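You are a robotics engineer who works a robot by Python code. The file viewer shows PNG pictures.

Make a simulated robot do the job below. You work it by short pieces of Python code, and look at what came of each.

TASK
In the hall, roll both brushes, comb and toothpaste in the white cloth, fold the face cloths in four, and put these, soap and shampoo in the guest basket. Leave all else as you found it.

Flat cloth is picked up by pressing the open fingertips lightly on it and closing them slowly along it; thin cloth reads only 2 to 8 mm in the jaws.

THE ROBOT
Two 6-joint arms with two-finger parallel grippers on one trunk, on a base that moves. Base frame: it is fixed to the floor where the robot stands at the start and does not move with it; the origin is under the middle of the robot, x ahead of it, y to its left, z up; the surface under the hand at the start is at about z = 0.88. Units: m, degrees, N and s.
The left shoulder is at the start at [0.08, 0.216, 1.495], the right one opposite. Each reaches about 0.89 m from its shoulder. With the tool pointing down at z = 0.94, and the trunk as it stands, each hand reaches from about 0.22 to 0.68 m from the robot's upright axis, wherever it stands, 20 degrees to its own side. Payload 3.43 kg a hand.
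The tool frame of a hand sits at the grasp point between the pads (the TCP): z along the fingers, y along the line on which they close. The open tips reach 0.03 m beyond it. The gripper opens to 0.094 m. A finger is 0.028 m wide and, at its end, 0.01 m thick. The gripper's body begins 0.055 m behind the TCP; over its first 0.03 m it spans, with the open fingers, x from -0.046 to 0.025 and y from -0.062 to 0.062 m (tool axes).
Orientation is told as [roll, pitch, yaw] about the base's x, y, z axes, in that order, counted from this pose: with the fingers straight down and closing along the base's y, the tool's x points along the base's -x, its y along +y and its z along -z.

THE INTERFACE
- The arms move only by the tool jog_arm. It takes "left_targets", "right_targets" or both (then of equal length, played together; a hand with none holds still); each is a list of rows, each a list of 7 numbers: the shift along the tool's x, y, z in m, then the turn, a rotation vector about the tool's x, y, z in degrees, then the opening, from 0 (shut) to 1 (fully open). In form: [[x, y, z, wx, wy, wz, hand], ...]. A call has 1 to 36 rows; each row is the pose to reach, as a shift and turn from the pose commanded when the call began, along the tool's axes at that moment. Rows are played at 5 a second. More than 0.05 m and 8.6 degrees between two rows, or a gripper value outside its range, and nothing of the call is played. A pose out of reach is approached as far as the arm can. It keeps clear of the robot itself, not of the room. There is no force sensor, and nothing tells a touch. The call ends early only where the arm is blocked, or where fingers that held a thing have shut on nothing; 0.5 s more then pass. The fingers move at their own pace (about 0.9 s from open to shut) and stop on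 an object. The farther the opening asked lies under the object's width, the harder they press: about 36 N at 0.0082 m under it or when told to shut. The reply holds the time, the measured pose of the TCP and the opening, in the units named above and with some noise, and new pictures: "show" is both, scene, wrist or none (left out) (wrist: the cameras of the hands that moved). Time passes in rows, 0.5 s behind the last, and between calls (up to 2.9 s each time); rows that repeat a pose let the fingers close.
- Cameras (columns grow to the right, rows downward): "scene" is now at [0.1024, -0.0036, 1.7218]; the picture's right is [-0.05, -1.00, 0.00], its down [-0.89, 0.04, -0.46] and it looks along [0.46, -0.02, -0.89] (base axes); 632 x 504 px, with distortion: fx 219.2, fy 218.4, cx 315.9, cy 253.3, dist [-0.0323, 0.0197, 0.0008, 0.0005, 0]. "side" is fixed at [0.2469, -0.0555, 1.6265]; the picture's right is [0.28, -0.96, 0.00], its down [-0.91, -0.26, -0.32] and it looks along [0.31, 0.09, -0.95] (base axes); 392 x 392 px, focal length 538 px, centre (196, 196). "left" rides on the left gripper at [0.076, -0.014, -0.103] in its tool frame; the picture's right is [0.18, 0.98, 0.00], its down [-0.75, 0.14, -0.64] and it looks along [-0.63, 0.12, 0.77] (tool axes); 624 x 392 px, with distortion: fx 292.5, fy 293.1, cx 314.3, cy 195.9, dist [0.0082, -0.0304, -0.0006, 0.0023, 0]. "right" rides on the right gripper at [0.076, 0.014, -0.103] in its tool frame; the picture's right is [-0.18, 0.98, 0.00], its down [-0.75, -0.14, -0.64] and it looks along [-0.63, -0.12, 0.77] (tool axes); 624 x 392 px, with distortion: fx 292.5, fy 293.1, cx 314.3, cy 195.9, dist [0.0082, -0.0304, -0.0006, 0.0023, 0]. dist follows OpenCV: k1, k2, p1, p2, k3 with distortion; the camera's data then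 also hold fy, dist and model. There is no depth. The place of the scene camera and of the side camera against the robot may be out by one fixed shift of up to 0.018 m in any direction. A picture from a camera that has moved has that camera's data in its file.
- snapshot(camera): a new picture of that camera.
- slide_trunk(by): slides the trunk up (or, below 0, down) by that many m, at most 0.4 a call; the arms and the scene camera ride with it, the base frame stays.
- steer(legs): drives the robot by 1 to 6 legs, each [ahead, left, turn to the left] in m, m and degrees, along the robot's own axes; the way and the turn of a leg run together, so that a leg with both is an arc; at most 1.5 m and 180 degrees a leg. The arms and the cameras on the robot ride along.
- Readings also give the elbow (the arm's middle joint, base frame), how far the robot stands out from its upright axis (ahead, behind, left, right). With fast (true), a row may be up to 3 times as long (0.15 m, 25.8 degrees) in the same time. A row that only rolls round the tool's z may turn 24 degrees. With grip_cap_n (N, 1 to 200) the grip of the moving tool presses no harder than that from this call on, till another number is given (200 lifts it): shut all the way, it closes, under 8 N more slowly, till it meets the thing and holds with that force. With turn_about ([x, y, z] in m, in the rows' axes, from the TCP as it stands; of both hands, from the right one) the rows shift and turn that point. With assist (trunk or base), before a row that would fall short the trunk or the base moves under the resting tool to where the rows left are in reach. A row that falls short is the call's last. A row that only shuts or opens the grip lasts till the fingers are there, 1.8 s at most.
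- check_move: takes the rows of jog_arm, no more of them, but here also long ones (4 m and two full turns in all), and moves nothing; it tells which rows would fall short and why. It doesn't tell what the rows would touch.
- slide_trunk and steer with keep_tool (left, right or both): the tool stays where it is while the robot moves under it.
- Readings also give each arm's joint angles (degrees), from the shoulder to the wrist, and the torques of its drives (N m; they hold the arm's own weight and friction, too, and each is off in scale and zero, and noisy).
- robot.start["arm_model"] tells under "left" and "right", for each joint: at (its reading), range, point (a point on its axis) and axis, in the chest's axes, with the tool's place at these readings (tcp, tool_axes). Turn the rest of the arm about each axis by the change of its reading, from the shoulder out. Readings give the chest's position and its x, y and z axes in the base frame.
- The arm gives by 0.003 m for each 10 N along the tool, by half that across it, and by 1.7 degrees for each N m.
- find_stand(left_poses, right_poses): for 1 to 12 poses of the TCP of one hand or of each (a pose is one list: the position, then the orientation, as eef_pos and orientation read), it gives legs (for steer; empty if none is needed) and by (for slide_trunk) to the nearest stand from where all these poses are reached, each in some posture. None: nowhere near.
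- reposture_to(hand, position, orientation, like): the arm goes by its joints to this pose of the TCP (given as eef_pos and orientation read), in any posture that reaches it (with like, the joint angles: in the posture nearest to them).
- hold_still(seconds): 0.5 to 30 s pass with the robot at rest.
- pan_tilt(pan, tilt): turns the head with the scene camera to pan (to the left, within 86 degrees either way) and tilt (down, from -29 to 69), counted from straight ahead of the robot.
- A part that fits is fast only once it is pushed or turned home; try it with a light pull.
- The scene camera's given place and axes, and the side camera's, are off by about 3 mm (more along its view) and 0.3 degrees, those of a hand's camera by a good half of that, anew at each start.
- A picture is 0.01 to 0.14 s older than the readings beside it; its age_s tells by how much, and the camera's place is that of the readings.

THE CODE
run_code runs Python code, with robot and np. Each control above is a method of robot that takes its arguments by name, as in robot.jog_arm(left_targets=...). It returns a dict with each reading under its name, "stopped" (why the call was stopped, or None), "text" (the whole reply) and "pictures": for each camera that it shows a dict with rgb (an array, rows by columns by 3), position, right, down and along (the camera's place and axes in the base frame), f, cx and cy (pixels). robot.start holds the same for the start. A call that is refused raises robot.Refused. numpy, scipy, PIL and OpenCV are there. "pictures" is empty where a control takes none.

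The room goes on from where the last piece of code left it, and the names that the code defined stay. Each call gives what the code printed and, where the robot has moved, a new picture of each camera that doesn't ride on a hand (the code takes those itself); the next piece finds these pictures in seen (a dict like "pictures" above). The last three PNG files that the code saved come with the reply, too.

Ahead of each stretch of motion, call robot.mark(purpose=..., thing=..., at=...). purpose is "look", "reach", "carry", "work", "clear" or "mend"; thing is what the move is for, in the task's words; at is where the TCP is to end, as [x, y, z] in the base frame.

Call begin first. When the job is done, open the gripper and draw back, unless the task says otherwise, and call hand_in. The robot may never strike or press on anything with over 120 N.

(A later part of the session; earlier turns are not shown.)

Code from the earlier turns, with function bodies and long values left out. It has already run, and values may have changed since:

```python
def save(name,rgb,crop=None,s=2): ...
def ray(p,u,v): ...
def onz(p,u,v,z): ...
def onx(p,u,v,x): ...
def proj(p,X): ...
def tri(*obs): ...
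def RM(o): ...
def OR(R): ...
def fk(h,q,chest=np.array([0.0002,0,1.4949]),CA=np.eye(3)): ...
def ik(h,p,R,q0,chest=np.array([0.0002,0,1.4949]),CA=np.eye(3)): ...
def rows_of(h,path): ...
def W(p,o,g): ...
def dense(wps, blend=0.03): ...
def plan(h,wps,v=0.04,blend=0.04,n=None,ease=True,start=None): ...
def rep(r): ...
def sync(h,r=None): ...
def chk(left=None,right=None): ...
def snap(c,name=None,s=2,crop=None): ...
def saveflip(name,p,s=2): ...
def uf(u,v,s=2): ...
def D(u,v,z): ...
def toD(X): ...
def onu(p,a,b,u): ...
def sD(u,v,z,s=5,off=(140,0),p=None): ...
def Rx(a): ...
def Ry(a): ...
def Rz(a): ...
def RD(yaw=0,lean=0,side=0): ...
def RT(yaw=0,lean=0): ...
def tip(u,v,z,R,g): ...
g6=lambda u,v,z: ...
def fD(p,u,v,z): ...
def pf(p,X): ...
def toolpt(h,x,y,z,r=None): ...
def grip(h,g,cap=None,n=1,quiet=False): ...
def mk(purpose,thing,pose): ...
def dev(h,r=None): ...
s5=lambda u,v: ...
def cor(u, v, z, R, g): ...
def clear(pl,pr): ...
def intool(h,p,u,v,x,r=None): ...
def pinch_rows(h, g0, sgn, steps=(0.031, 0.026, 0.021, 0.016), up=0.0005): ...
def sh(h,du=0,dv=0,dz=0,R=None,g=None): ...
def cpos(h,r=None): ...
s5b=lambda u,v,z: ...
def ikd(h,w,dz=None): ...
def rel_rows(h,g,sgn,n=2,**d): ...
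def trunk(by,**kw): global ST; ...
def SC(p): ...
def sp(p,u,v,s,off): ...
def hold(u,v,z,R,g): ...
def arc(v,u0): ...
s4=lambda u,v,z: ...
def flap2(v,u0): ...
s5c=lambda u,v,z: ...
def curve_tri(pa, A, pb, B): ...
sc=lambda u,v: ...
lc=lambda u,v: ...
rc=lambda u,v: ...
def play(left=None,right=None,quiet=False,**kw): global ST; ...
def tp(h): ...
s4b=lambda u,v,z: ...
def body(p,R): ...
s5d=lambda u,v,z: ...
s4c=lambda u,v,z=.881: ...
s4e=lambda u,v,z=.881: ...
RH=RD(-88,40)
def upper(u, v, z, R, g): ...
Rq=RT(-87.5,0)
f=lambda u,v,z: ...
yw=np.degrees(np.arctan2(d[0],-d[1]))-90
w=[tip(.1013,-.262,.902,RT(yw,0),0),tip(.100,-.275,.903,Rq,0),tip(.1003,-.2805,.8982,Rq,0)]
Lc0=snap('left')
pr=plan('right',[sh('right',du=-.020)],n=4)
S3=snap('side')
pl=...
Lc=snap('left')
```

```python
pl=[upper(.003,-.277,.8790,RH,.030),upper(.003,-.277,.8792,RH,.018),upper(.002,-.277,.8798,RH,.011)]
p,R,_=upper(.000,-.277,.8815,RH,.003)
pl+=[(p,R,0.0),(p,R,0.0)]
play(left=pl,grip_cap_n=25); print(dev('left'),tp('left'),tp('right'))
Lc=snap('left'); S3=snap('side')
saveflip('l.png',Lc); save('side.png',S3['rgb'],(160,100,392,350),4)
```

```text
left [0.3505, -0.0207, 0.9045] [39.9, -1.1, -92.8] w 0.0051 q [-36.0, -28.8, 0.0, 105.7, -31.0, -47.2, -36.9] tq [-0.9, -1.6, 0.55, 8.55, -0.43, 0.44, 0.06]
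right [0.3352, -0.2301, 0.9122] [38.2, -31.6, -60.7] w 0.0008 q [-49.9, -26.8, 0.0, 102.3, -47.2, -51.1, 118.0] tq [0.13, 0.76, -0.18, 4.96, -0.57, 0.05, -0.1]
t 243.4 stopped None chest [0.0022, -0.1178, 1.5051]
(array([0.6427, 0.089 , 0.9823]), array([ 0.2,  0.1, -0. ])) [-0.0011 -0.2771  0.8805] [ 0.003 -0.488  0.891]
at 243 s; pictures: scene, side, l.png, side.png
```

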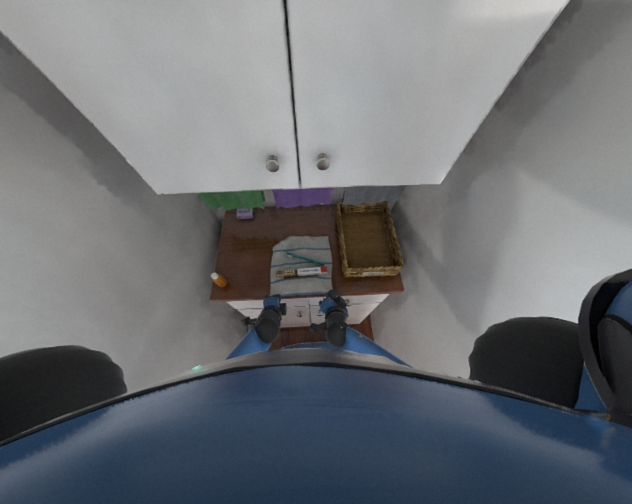

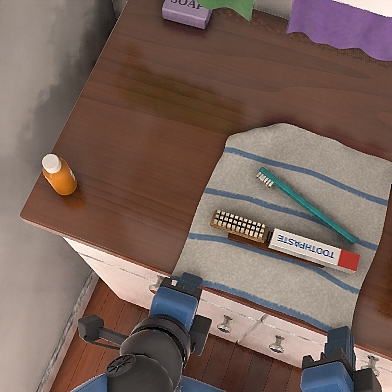

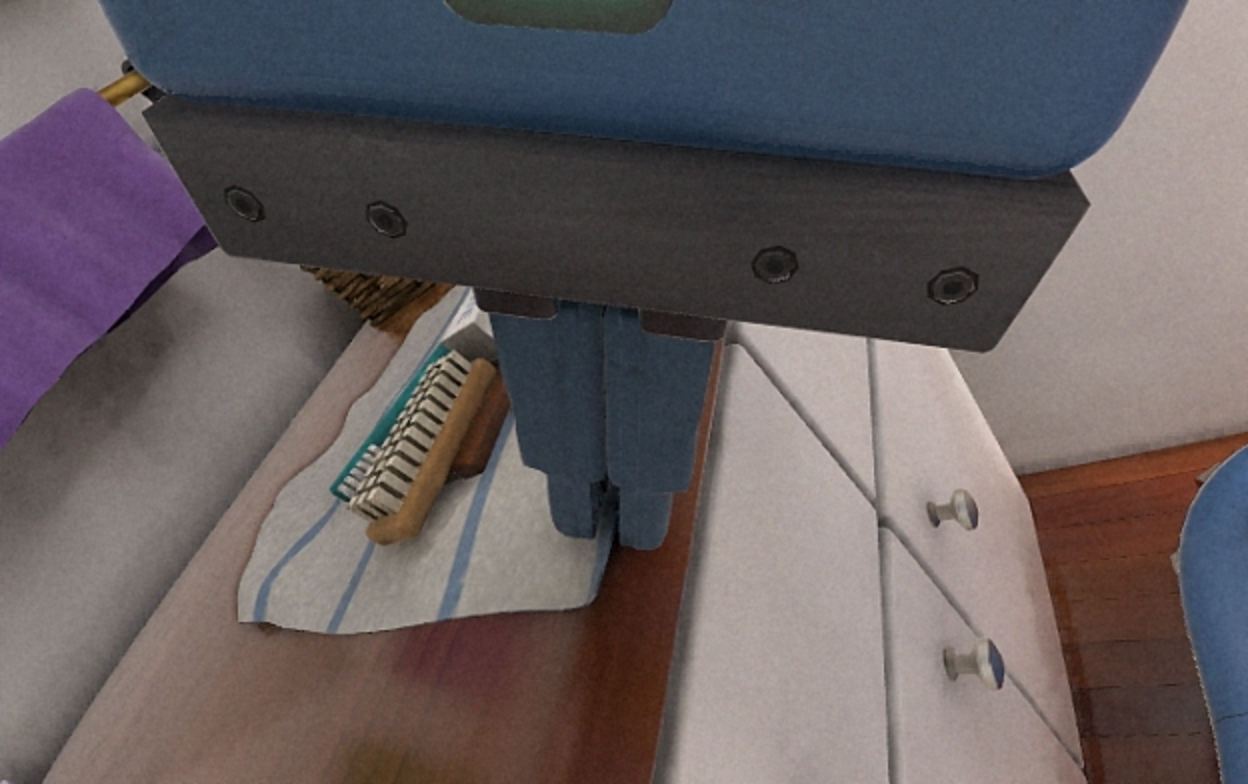

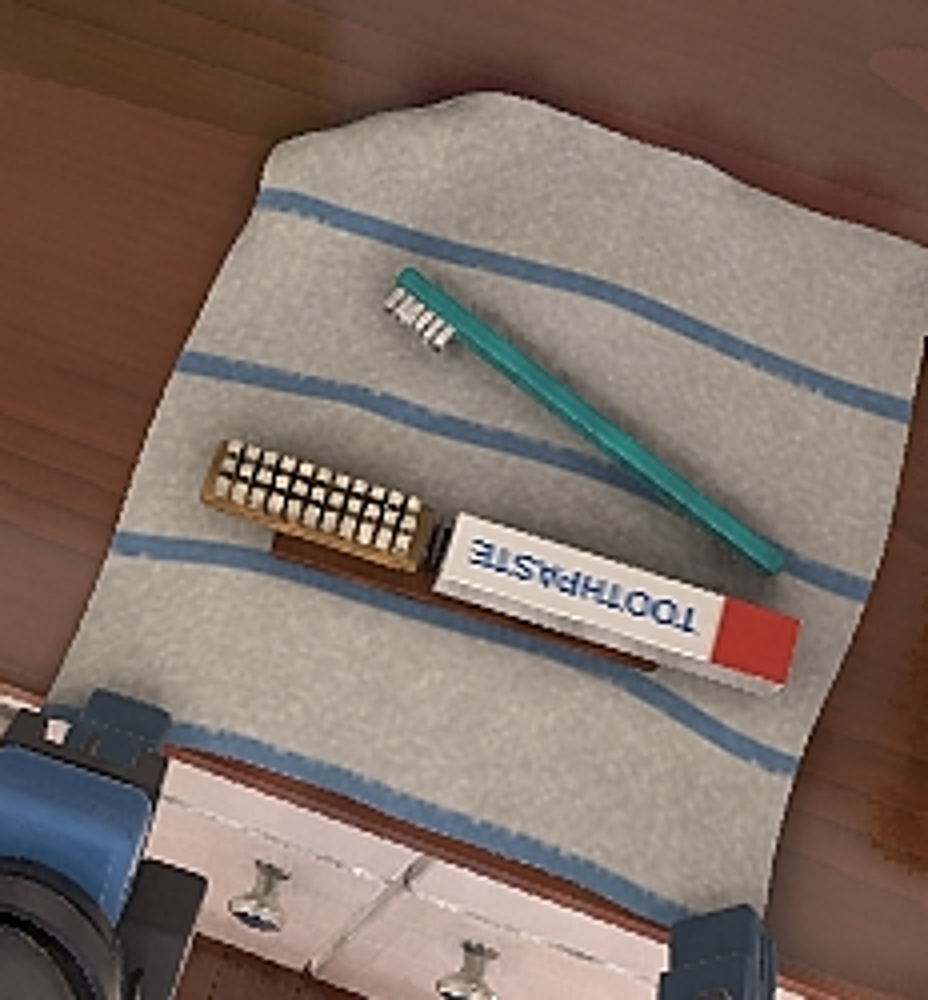

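```python
def arcw(c,r,angs,v,Rf): return [tip(c[0]+r*np.cos(np.radians(a)),v,c[1]+r*np.sin(np.radians(a)),Rf(a),0) for a in angs]
angs=[165,150,135,120,105,92]
wl=[tip(.006,-.277,.888,RD(-88,40),0)]+arcw((.080,.882),.068,angs,-.277,lambda a:RD(-89,np.interp(a,[92,165],[0,38])))
wr=[tip(.008,-.488,.895,RD(-47,47),0)]+arcw((.082,.882),.069,angs,-.488,lambda a:RD(np.interp(a,[92,165],[-88,-52]),np.interp(a,[92,165],[0,42])))
pl=plan('left',wl,n=10,blend=.01); pr=plan('right',wr,n=10,blend=.01); n=max(len(pl),len(pr)); pl=plan('left',wl,n=n,blend=.01); pr=plan('right',wr,n=n,blend=.01)
a2=[75,55,35,17]
wl2=arcw((.085,.909),.041,a2,-.277,lambda a:RD(-90,np.interp(a,[17,92],[-25,0])))
wr2=arcw((.086,.909),.042,a2,-.488,lambda a:RD(np.interp(a,[17,92],[-108,-88]),np.interp(a,[17,92],[-25,0])))
pl2=plan('left',wl2,n=7,blend=.01,start=pl[-1]); pr2=plan('right',wr2,n=7,blend=.01,start=pr[-1])
print(n,len(pl2),len(pr2),clear(pl+pl2,pr+pr2).min()); chk(left=pl+pl2,right=pr+pr2)
print(min(b[2] for x in pr+pr2 for b in body(*x[:2]) if b[1]<-.535 and b[0]>.055))
mk('work','white cloth',pl2[-1])
play(left=pl,right=pr)
Lc=snap('left'); Rc=snap('right'); S3=snap('side')
saveflip('l.png',Lc); saveflip('r.png',Rc); save('side.png',S3['rgb'],(160,100,392,350),4)
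```

```text
10 7 7 0.091
17 rows; every row is in reach
0.982
left [0.4481, -0.0281, 0.9798] [-0.2, 0.3, -93.3] w 0.002 q [-14.8, 2.7, 0.0, 101.2, -0.2, -104.1, -74.4] tq [-0.76, 8.84, 0.44, 9.65, -0.2, 0.11, 0.07]
right [0.4338, -0.2379, 0.9826] [0.0, 0.0, -92.4] w 0.0008 q [-19.5, 4.3, 0.0, 99.8, 0.0, -104.1, 107.7] tq [-0.18, 13.18, -0.32, 5.24, -0.18, -0.08, -0.15]
t 245.9 stopped None chest [0.0025, -0.1178, 1.505]
at 246 s; pictures: scene, side, l.png, r.png, side.png
```

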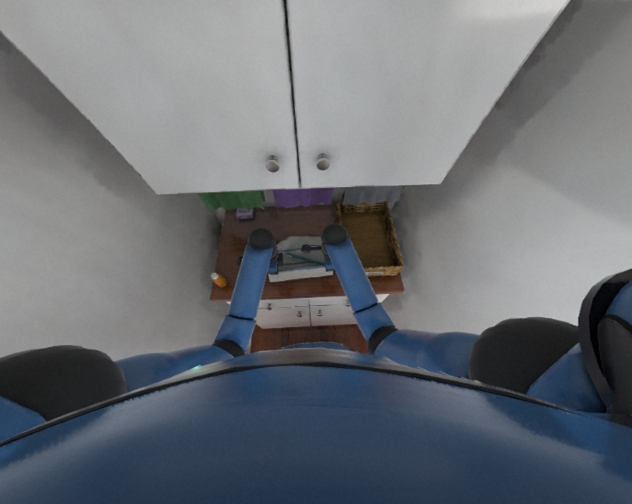

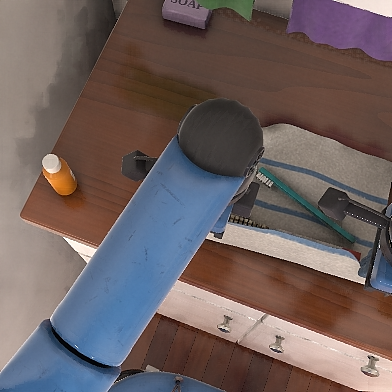

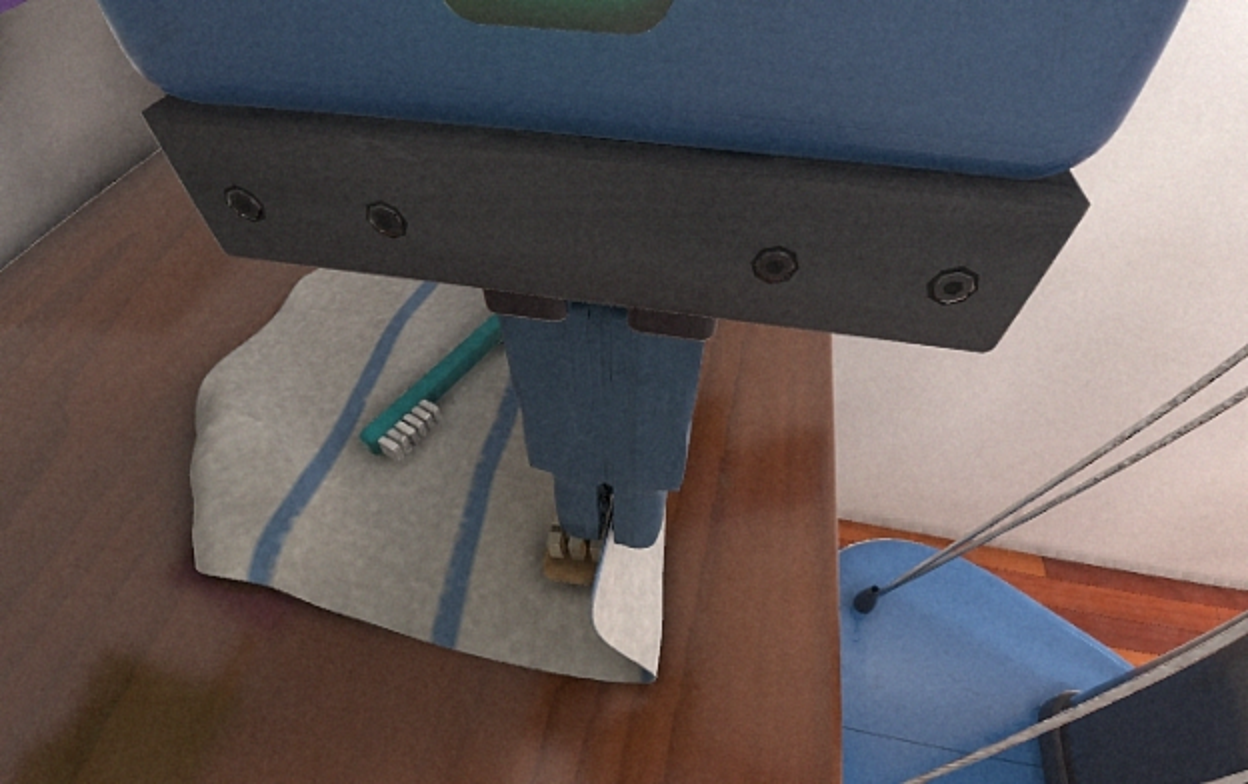

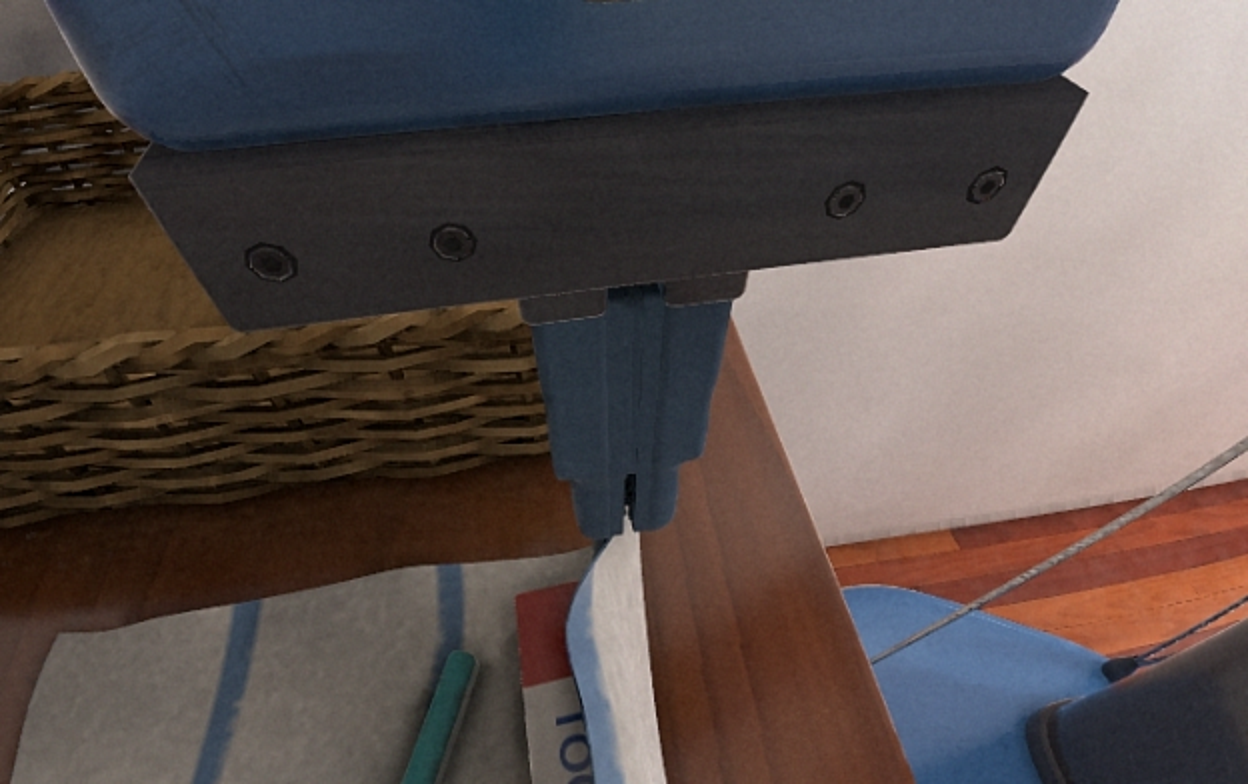

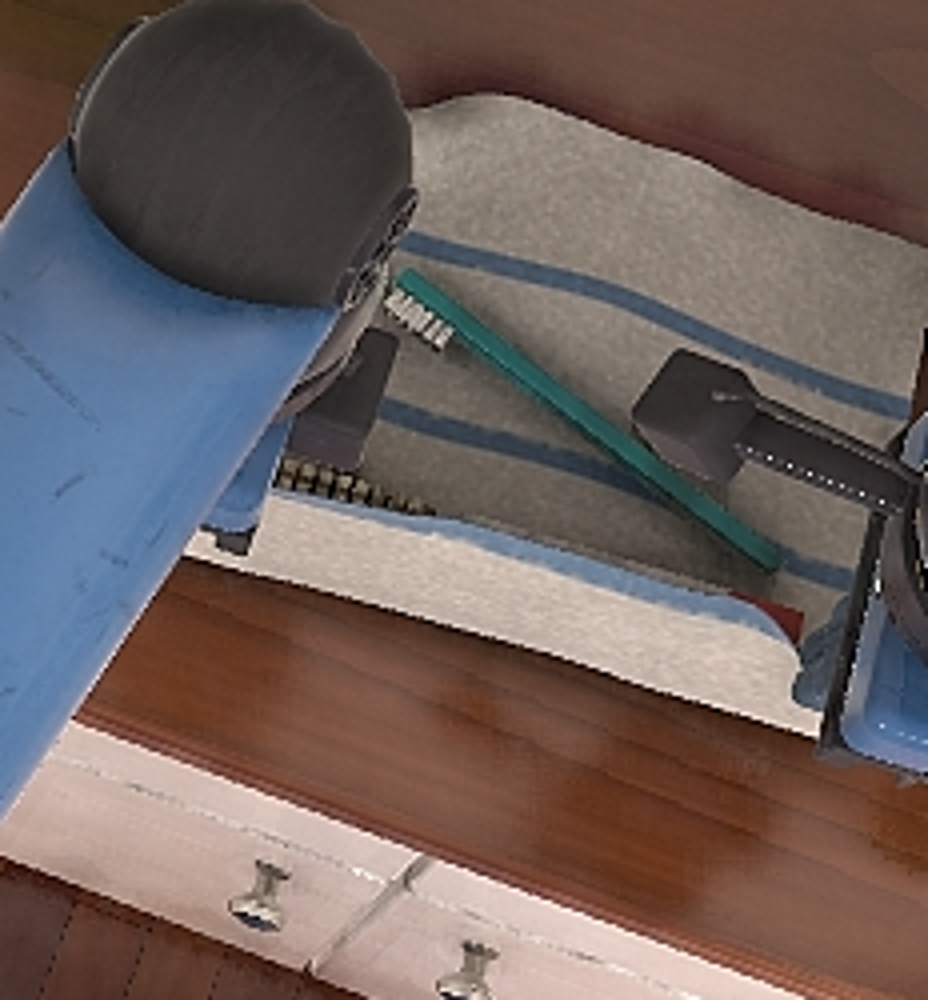

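```python
print('root L',fD(Lc,657,675,.888).round(4),'root side',[s4e(*q,.889) for q in [(185,558),(480,632),(818,738)]])
play(left=pl2,right=pr2); print(dev('left'),dev('right'))
Lc=snap('left'); Rc=snap('right'); S3=snap('side')
saveflip('l.png',Lc); saveflip('r.png',Rc); save('side.png',S3['rgb'],(160,100,392,350),4)
```

```text
root L [ 0.0607 -0.251   0.888 ] root side [array([ 0.0587, -0.2739,  0.889 ]), array([ 0.0697, -0.3793,  0.889 ]), array([ 0.0748, -0.499 ,  0.889 ])]
left [0.507, -0.0328, 0.9485] [-25.0, 0.2, -94.2] w 0.002 q [-10.7, 27.5, 0.0, 57.1, 4.5, -109.3, -78.8] tq [-0.98, 15.83, 0.42, 8.74, -0.03, -0.51, 0.06]
right [0.4918, -0.2426, 0.9504] [-23.8, -7.3, -110.9] w 0.0008 q [-14.0, 28.8, 0.0, 55.5, 6.5, -108.2, 123.0] tq [0.01, 23.3, -0.43, 4.25, 0.09, -0.4, -0.11]
t 247.8 stopped None chest [0.0018, -0.1179, 1.505]
(array([ 0.2903, -0.2952,  0.3235]), array([ 0.2, -0. ,  0.1])) (array([-1.0927,  0.3557,  1.9312]), array([ 0.1, -0.2, -0.2]))
at 248 s; pictures: scene, side, l.png, r.png, side.png
```

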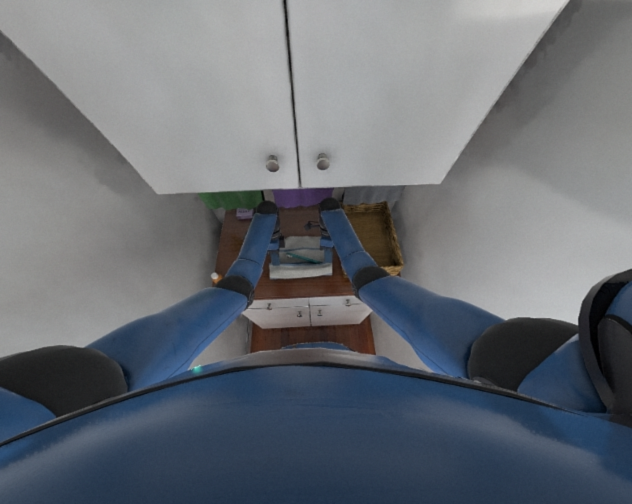

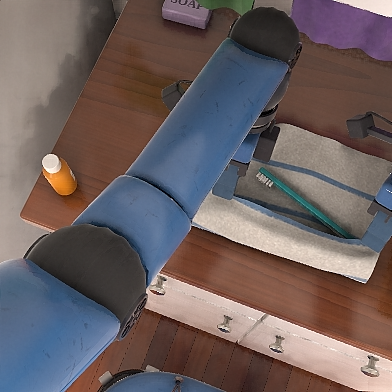

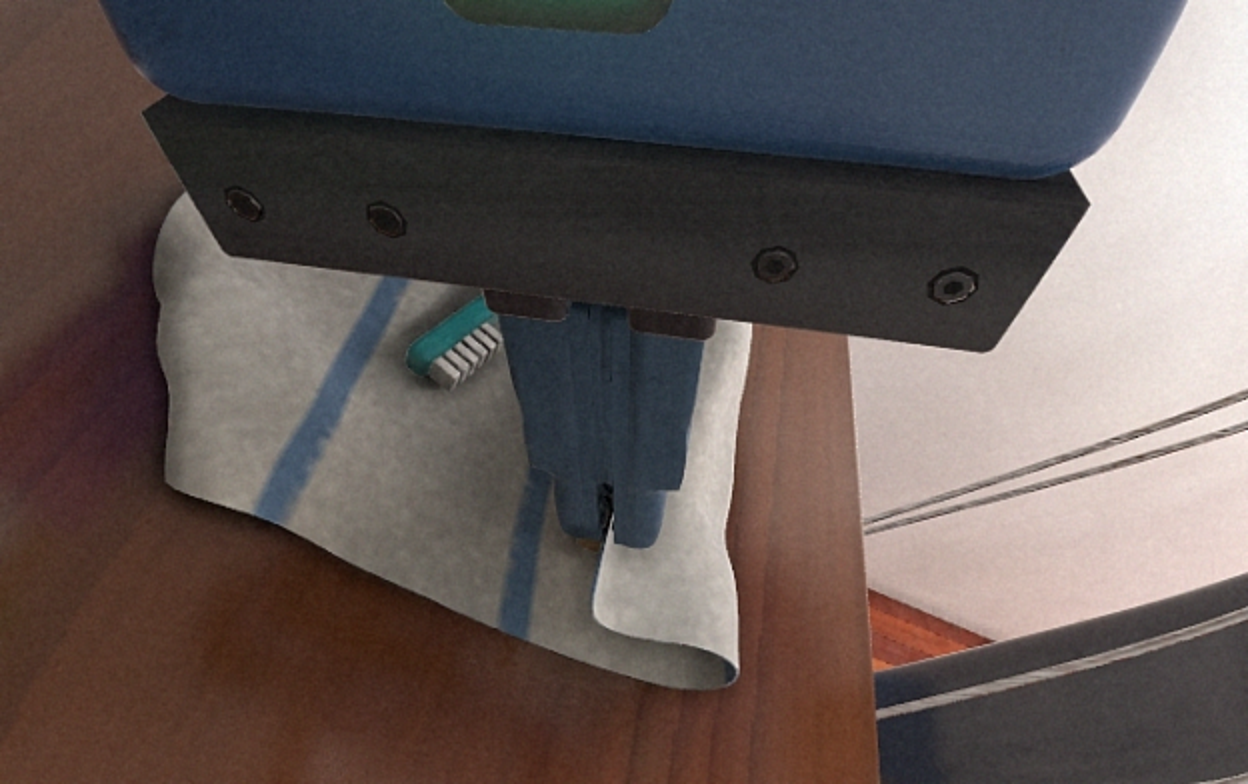

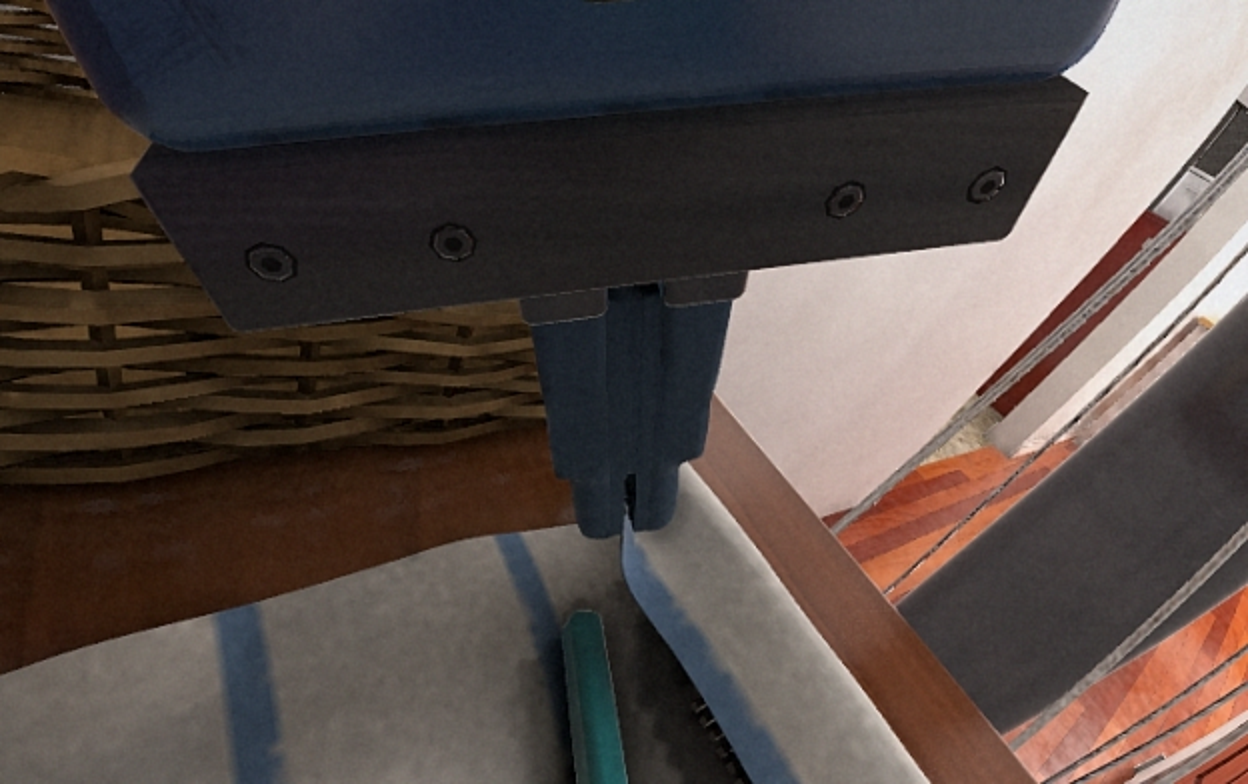

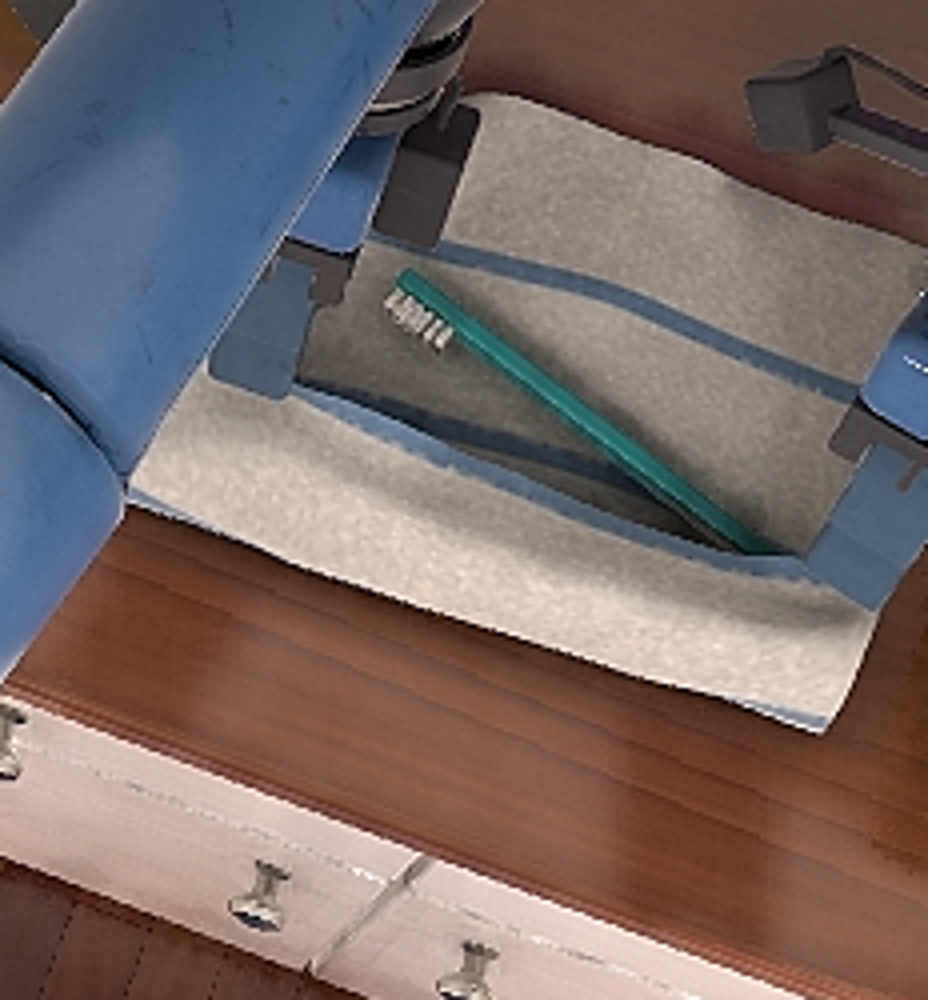

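```python
print('root side',[s4e(*q,.893) for q in [(130,500),(480,625),(825,732)]],'hem',[s4e(*q,.915) for q in [(300,385),(560,500),(760,558)]])
print('far edge',[s4e(*q) for q in [(500,95),(700,160),(820,212),(926,243)]],'fold L',[fD(Lc,*q,.884).round(4) for q in [(166,482),(160,340),(153,260)]])
a=plan('left',[sh('left',du=.005,dz=-.005)],n=2); b=plan('right',[sh('right',du=.004,dz=-.005)],n=2)
def opn(st,g,sgn,n=3):
    p,R,_=st; return plan(None,[(p+R[:,1]*sgn*g/2,R,g/.094)],n=n,start=st)
a+=opn(a[-1],.026,+1); b+=opn(b[-1],.026,+1)
play(left=a,right=b,quiet=True)
Lc0=snap('left')
pl=plan('left',[tip(.148,-.277,.945,RD(-90,-20),.03),tip(.20,-.278,.95,RD(-90,5),.04)],v=.04,blend=.02)
pr=plan('right',[tip(.148,-.490,.945,RD(-105,-20),.03),tip(.215,-.478,.95,RD(-90,5),.04)],n=len(pl),blend=.02)
print(clear(pl,pr).min(),len(pl),len(pr))
mk('reach','white cloth',pl[-1])
play(left=pl,right=pr)
Lc=snap('left'); Rc=snap('right'); S3=snap('side')
saveflip('l.png',Lc); saveflip('r.png',Rc); save('side.png',S3['rgb'],(160,100,392,350),4)
```

```text
root side [array([ 0.0708, -0.2487,  0.893 ]), array([ 0.071 , -0.3782,  0.893 ]), array([ 0.0765, -0.4997,  0.893 ])] hem [array([ 0.1247, -0.292 ,  0.915 ]), array([ 0.1164, -0.3892,  0.915 ]), array([ 0.1205, -0.4589,  0.915 ])]
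far edge [array([ 0.2744, -0.3238,  0.881 ]), array([ 0.2748, -0.4031,  0.881 ]), array([ 0.2698, -0.4512,  0.881 ]), array([ 0.2714, -0.4916,  0.881 ])] fold L [array([ 0.2264, -0.2537,  0.884 ]), array([ 0.2503, -0.2888,  0.884 ]), array([ 0.2673, -0.3119,  0.884 ])]
0.081 6 6
left [0.5681, -0.0379, 0.9792] [4.7, -0.1, -94.2] w 0.0402 q [-11.6, 18.7, 0.0, 79.7, -0.9, -93.8, -78.5] tq [-0.45, 14.56, 0.69, 9.27, -0.12, 0.15, 0.04]
right [0.5667, -0.238, 0.9816] [5.1, -0.2, -94.3] w 0.0398 q [-16.2, 22.6, 0.0, 74.4, -1.6, -92.1, 106.2] tq [0.05, 21.1, -0.28, 5.2, -0.09, -0.02, -0.1]
t 250.9 stopped None chest [0.0026, -0.1178, 1.505]
at 251 s; pictures: scene, side, l.png, r.png, side.png
```

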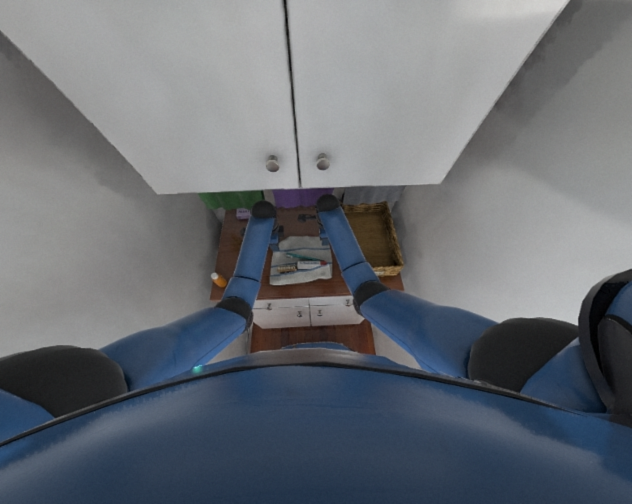

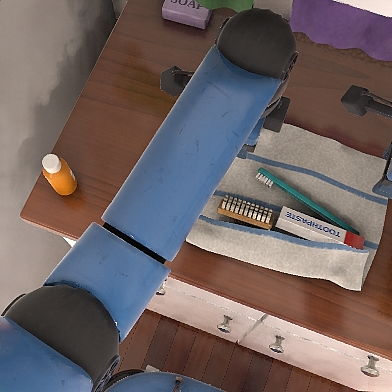

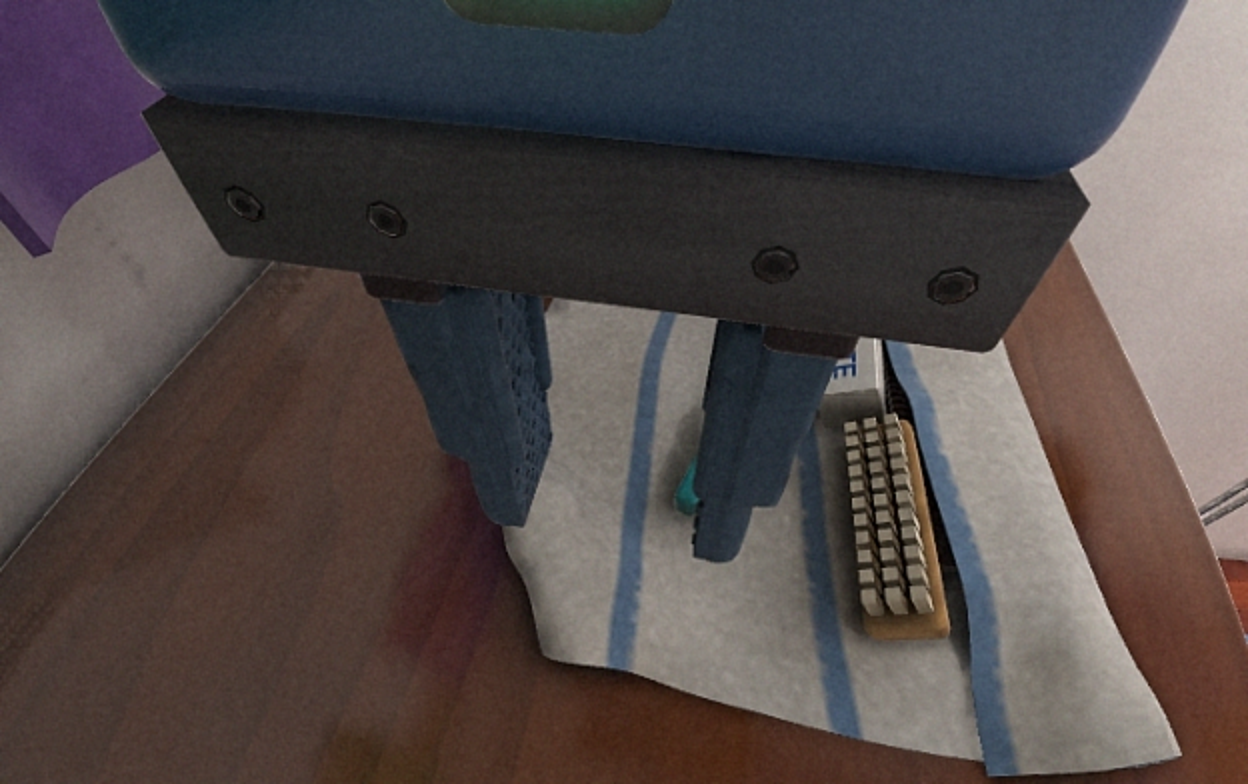

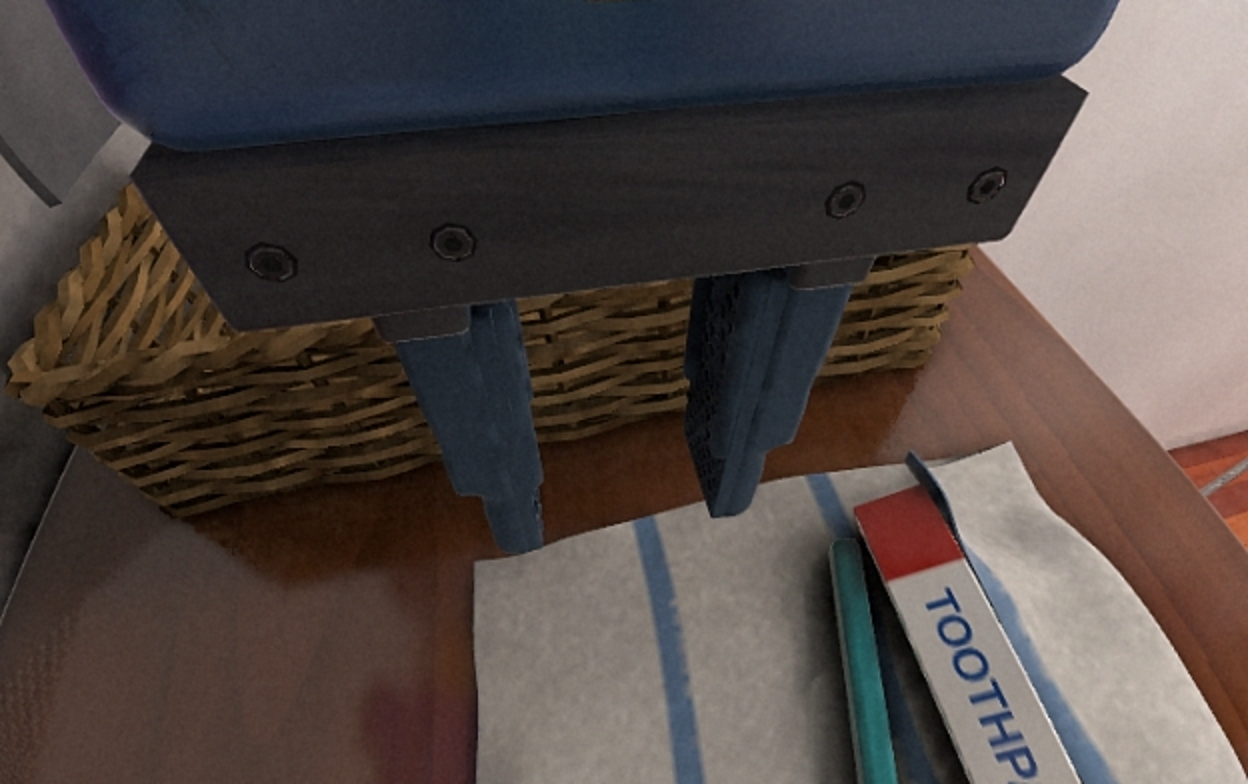

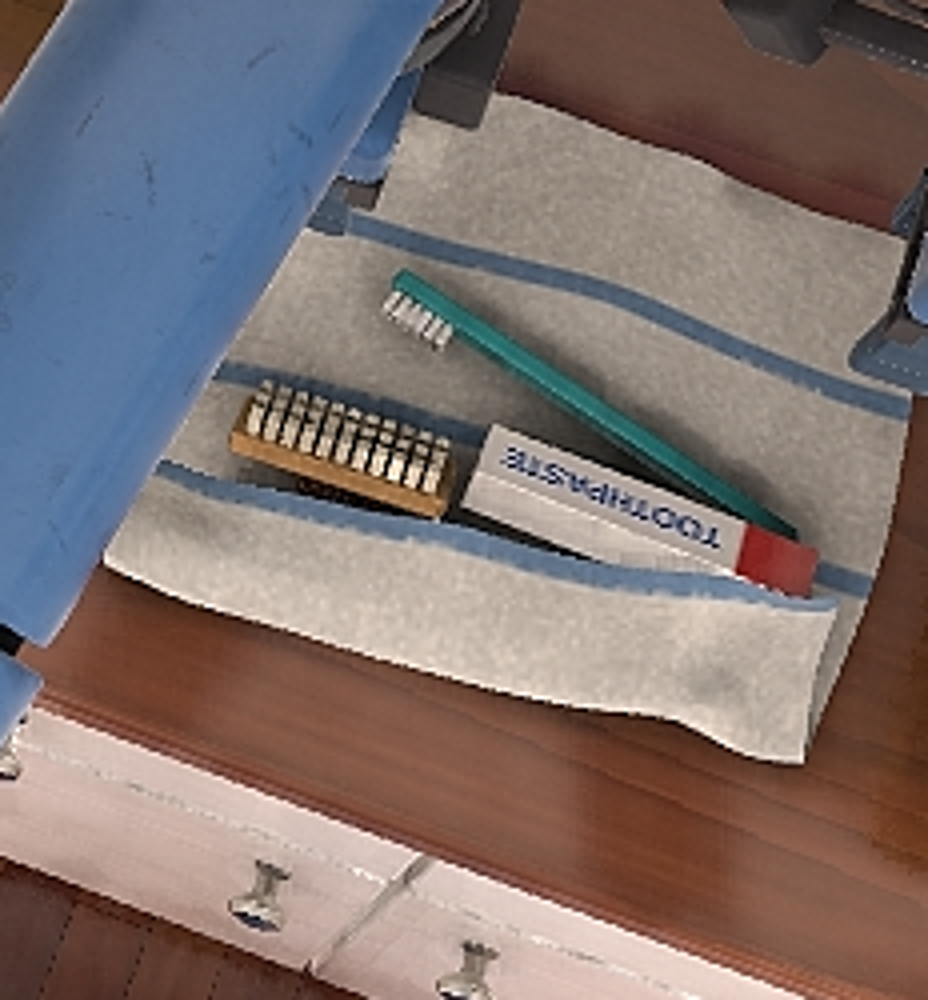

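```python
print('tb',[s4e(*q,.888) for q in [(402,268),(600,402),(795,530)]],'bristle tip',[s4e(*q,.887) for q in [(383,313),(442,350)]])
print('carton top',[s4e(*q,.905) for q in [(492,424),(477,472),(818,550),(812,595)]])
print('brush L cam',[fD(Lc,*q,z).round(4) for q,z in [((866,636),.884),((948,637),.89),((862,600),.902),((845,422),.902)]])
X,e=tri((Rc,*uf(910,453)),sp(S3,836,603,4,(160,100)));print('NR corner',toD(X).round(4),e)
X,e=tri((Rc,*uf(1011,442)),sp(S3,804,763,4,(160,100)));print('root R',toD(X).round(4),e)
X,e=tri((Rc,*uf(855,507)),sp(S3,818,550,4,(160,100)));print('carton far top R',toD(X).round(4),e)
print('NL',[fD(Lc,988,775,z).round(4) for z in(.883,.888,.893)],'root L',[fD(Lc,1180,755,z).round(4) for z in(.883,.888,.893)])
print('hem side',[[s4e(*q,z) for z in(.884,.892)] for q in [(160,462),(300,490),(450,527),(600,563),(740,575)]])
print('hem left',[[fD(Lc,*q,z).round(4) for z in(.884,.892)] for q in [(975,690),(960,580),(915,420)]])
save('lz.png',np.asarray(Lc['rgb'])[::-1,::-1],(400,160,624,392),4)
```

```text
tb [array([ 0.1904, -0.3111,  0.888 ]), array([ 0.1658, -0.3945,  0.888 ]), array([ 0.1439, -0.4728,  0.888 ])] bristle tip [array([ 0.1715, -0.3101,  0.887 ]), array([ 0.1653, -0.3348,  0.887 ])]
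carton top [array([ 0.1381, -0.3596,  0.905 ]), array([ 0.1194, -0.36  ,  0.905 ]), array([ 0.1337, -0.4787,  0.905 ]), array([ 0.1175, -0.4808,  0.905 ])]
brush L cam [array([ 0.1263, -0.2747,  0.884 ]), array([ 0.1037, -0.2759,  0.89  ]), array([ 0.1313, -0.2785,  0.902 ]), array([ 0.1324, -0.3457,  0.902 ])]
NR corner [ 0.1157 -0.4891  0.9129] [0.0017, 0.0017]
root R [ 0.0647 -0.4972  0.8907] [0.0009, 0.0009]
carton far top R [ 0.1359 -0.481   0.8999] [0.0012, 0.0012]
NL [array([ 0.0957, -0.2414,  0.883 ]), array([ 0.0977, -0.2404,  0.888 ]), array([ 0.0998, -0.2394,  0.893 ])] root L [array([ 0.0399, -0.2525,  0.883 ]), array([ 0.0434, -0.2512,  0.888 ]), array([ 0.0468, -0.2499,  0.893 ])]
hem side [[array([ 0.0902, -0.2529,  0.884 ]), array([ 0.0879, -0.2537,  0.892 ])], [array([ 0.0979, -0.3035,  0.884 ]), array([ 0.0955, -0.3038,  0.892 ])], [array([ 0.1036, -0.3581,  0.884 ]), array([ 0.1011, -0.3578,  0.892 ])], [array([ 0.1096, -0.412 ,  0.884 ]), array([ 0.1071, -0.411 ,  0.892 ])], [array([ 0.1226, -0.4596,  0.884 ]), array([ 0.12  , -0.4582,  0.892 ])]]
hem left [[array([ 0.096 , -0.2634,  0.884 ]), array([ 0.0993, -0.2609,  0.892 ])], [array([ 0.0947, -0.2979,  0.884 ]), array([ 0.098, -0.294,  0.892])], [array([ 0.1005, -0.3648,  0.884 ]), array([ 0.1036, -0.3582,  0.892 ])]]
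at 251 s; pictures: lz.png
```

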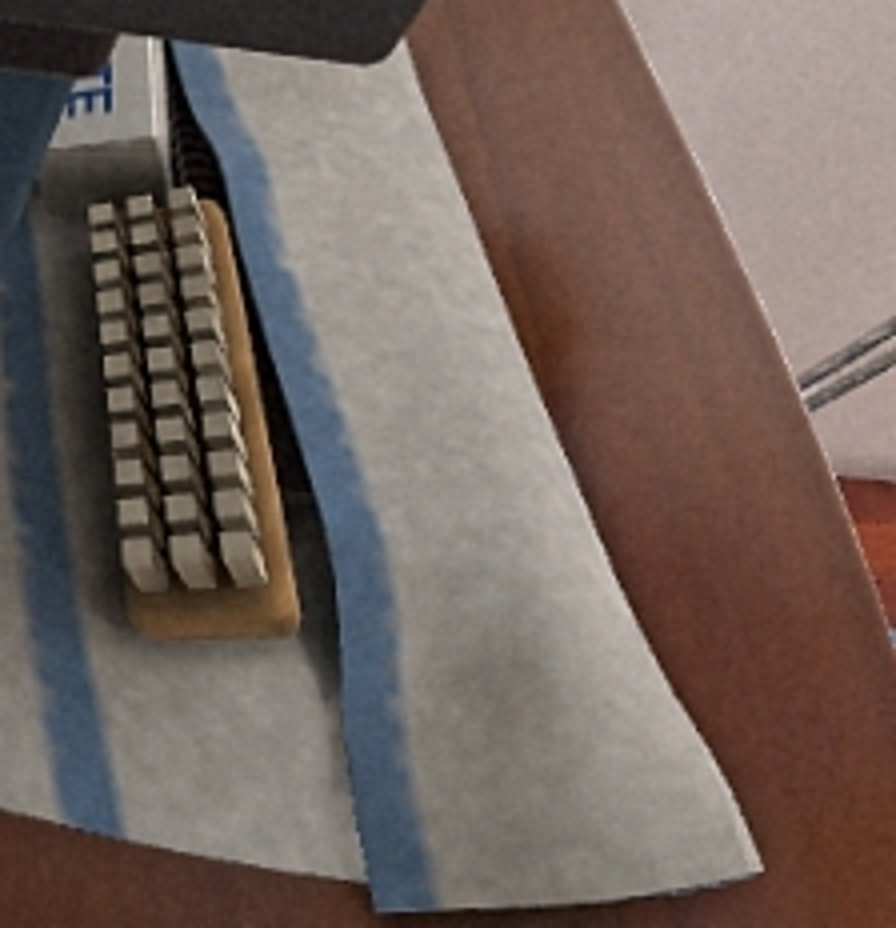

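```python
RLq=RT(-100,0)
l1=plan('left',[tip(.206,-.315,.925,RLq,0),tip(.204,-.326,.8855,RLq,0)],n=5,blend=.01)
l2=plan('left',[tip(.1615,-.329,.8855,RT(-92,0),0)],n=7,start=l1[-1])
RRq=RD(-95,-10)
r1=plan('right',[tip(.15,-.496,.95,RD(-92,-3),.032),tip(.114,-.4955,.928,RRq,.030)],n=7,blend=.02)
print(clear(l1+l2,r1))
mk('mend','toothbrush',l2[-1])
play(left=l1+l2,right=r1,grip_cap_n=25); print(dev('left'),dev('right'))
Lc=snap('left'); Rc=snap('right'); S3=snap('side')
saveflip('l.png',Lc); saveflip('r.png',Rc); save('side.png',S3['rgb'],(160,100,392,350),4)
```

```text
[0.077 0.072 0.077 0.094 0.095 0.09  0.086 0.083 0.08  0.077 0.075 0.075]
left [0.5281, -0.0864, 0.915] [-0.1, 0.1, -96.2] w 0.0 q [-18.3, 18.6, 0.0, 68.6, -0.1, -87.2, -73.7] tq [-1.21, 13.96, 0.58, 8.88, -0.08, 0.13, 0.05]
right [0.4724, -0.2487, 0.9594] [-9.6, -0.5, -99.2] w 0.0308 q [-15.3, 14.8, 0.0, 81.4, 2.9, -105.4, 110.9] tq [0.16, 17.79, -0.26, 4.82, -0.02, -0.24, -0.14]
t 253.7 stopped None chest [0.0027, -0.1178, 1.505]
(array([ 0.7368, -0.1622, -0.5   ]), array([0.1, 0.1, 0.1])) (array([-0.3468,  0.3183,  1.8558]), array([ 0.3, -0.4,  0. ]))
at 254 s; pictures: scene, side, l.png, r.png, side.png
```

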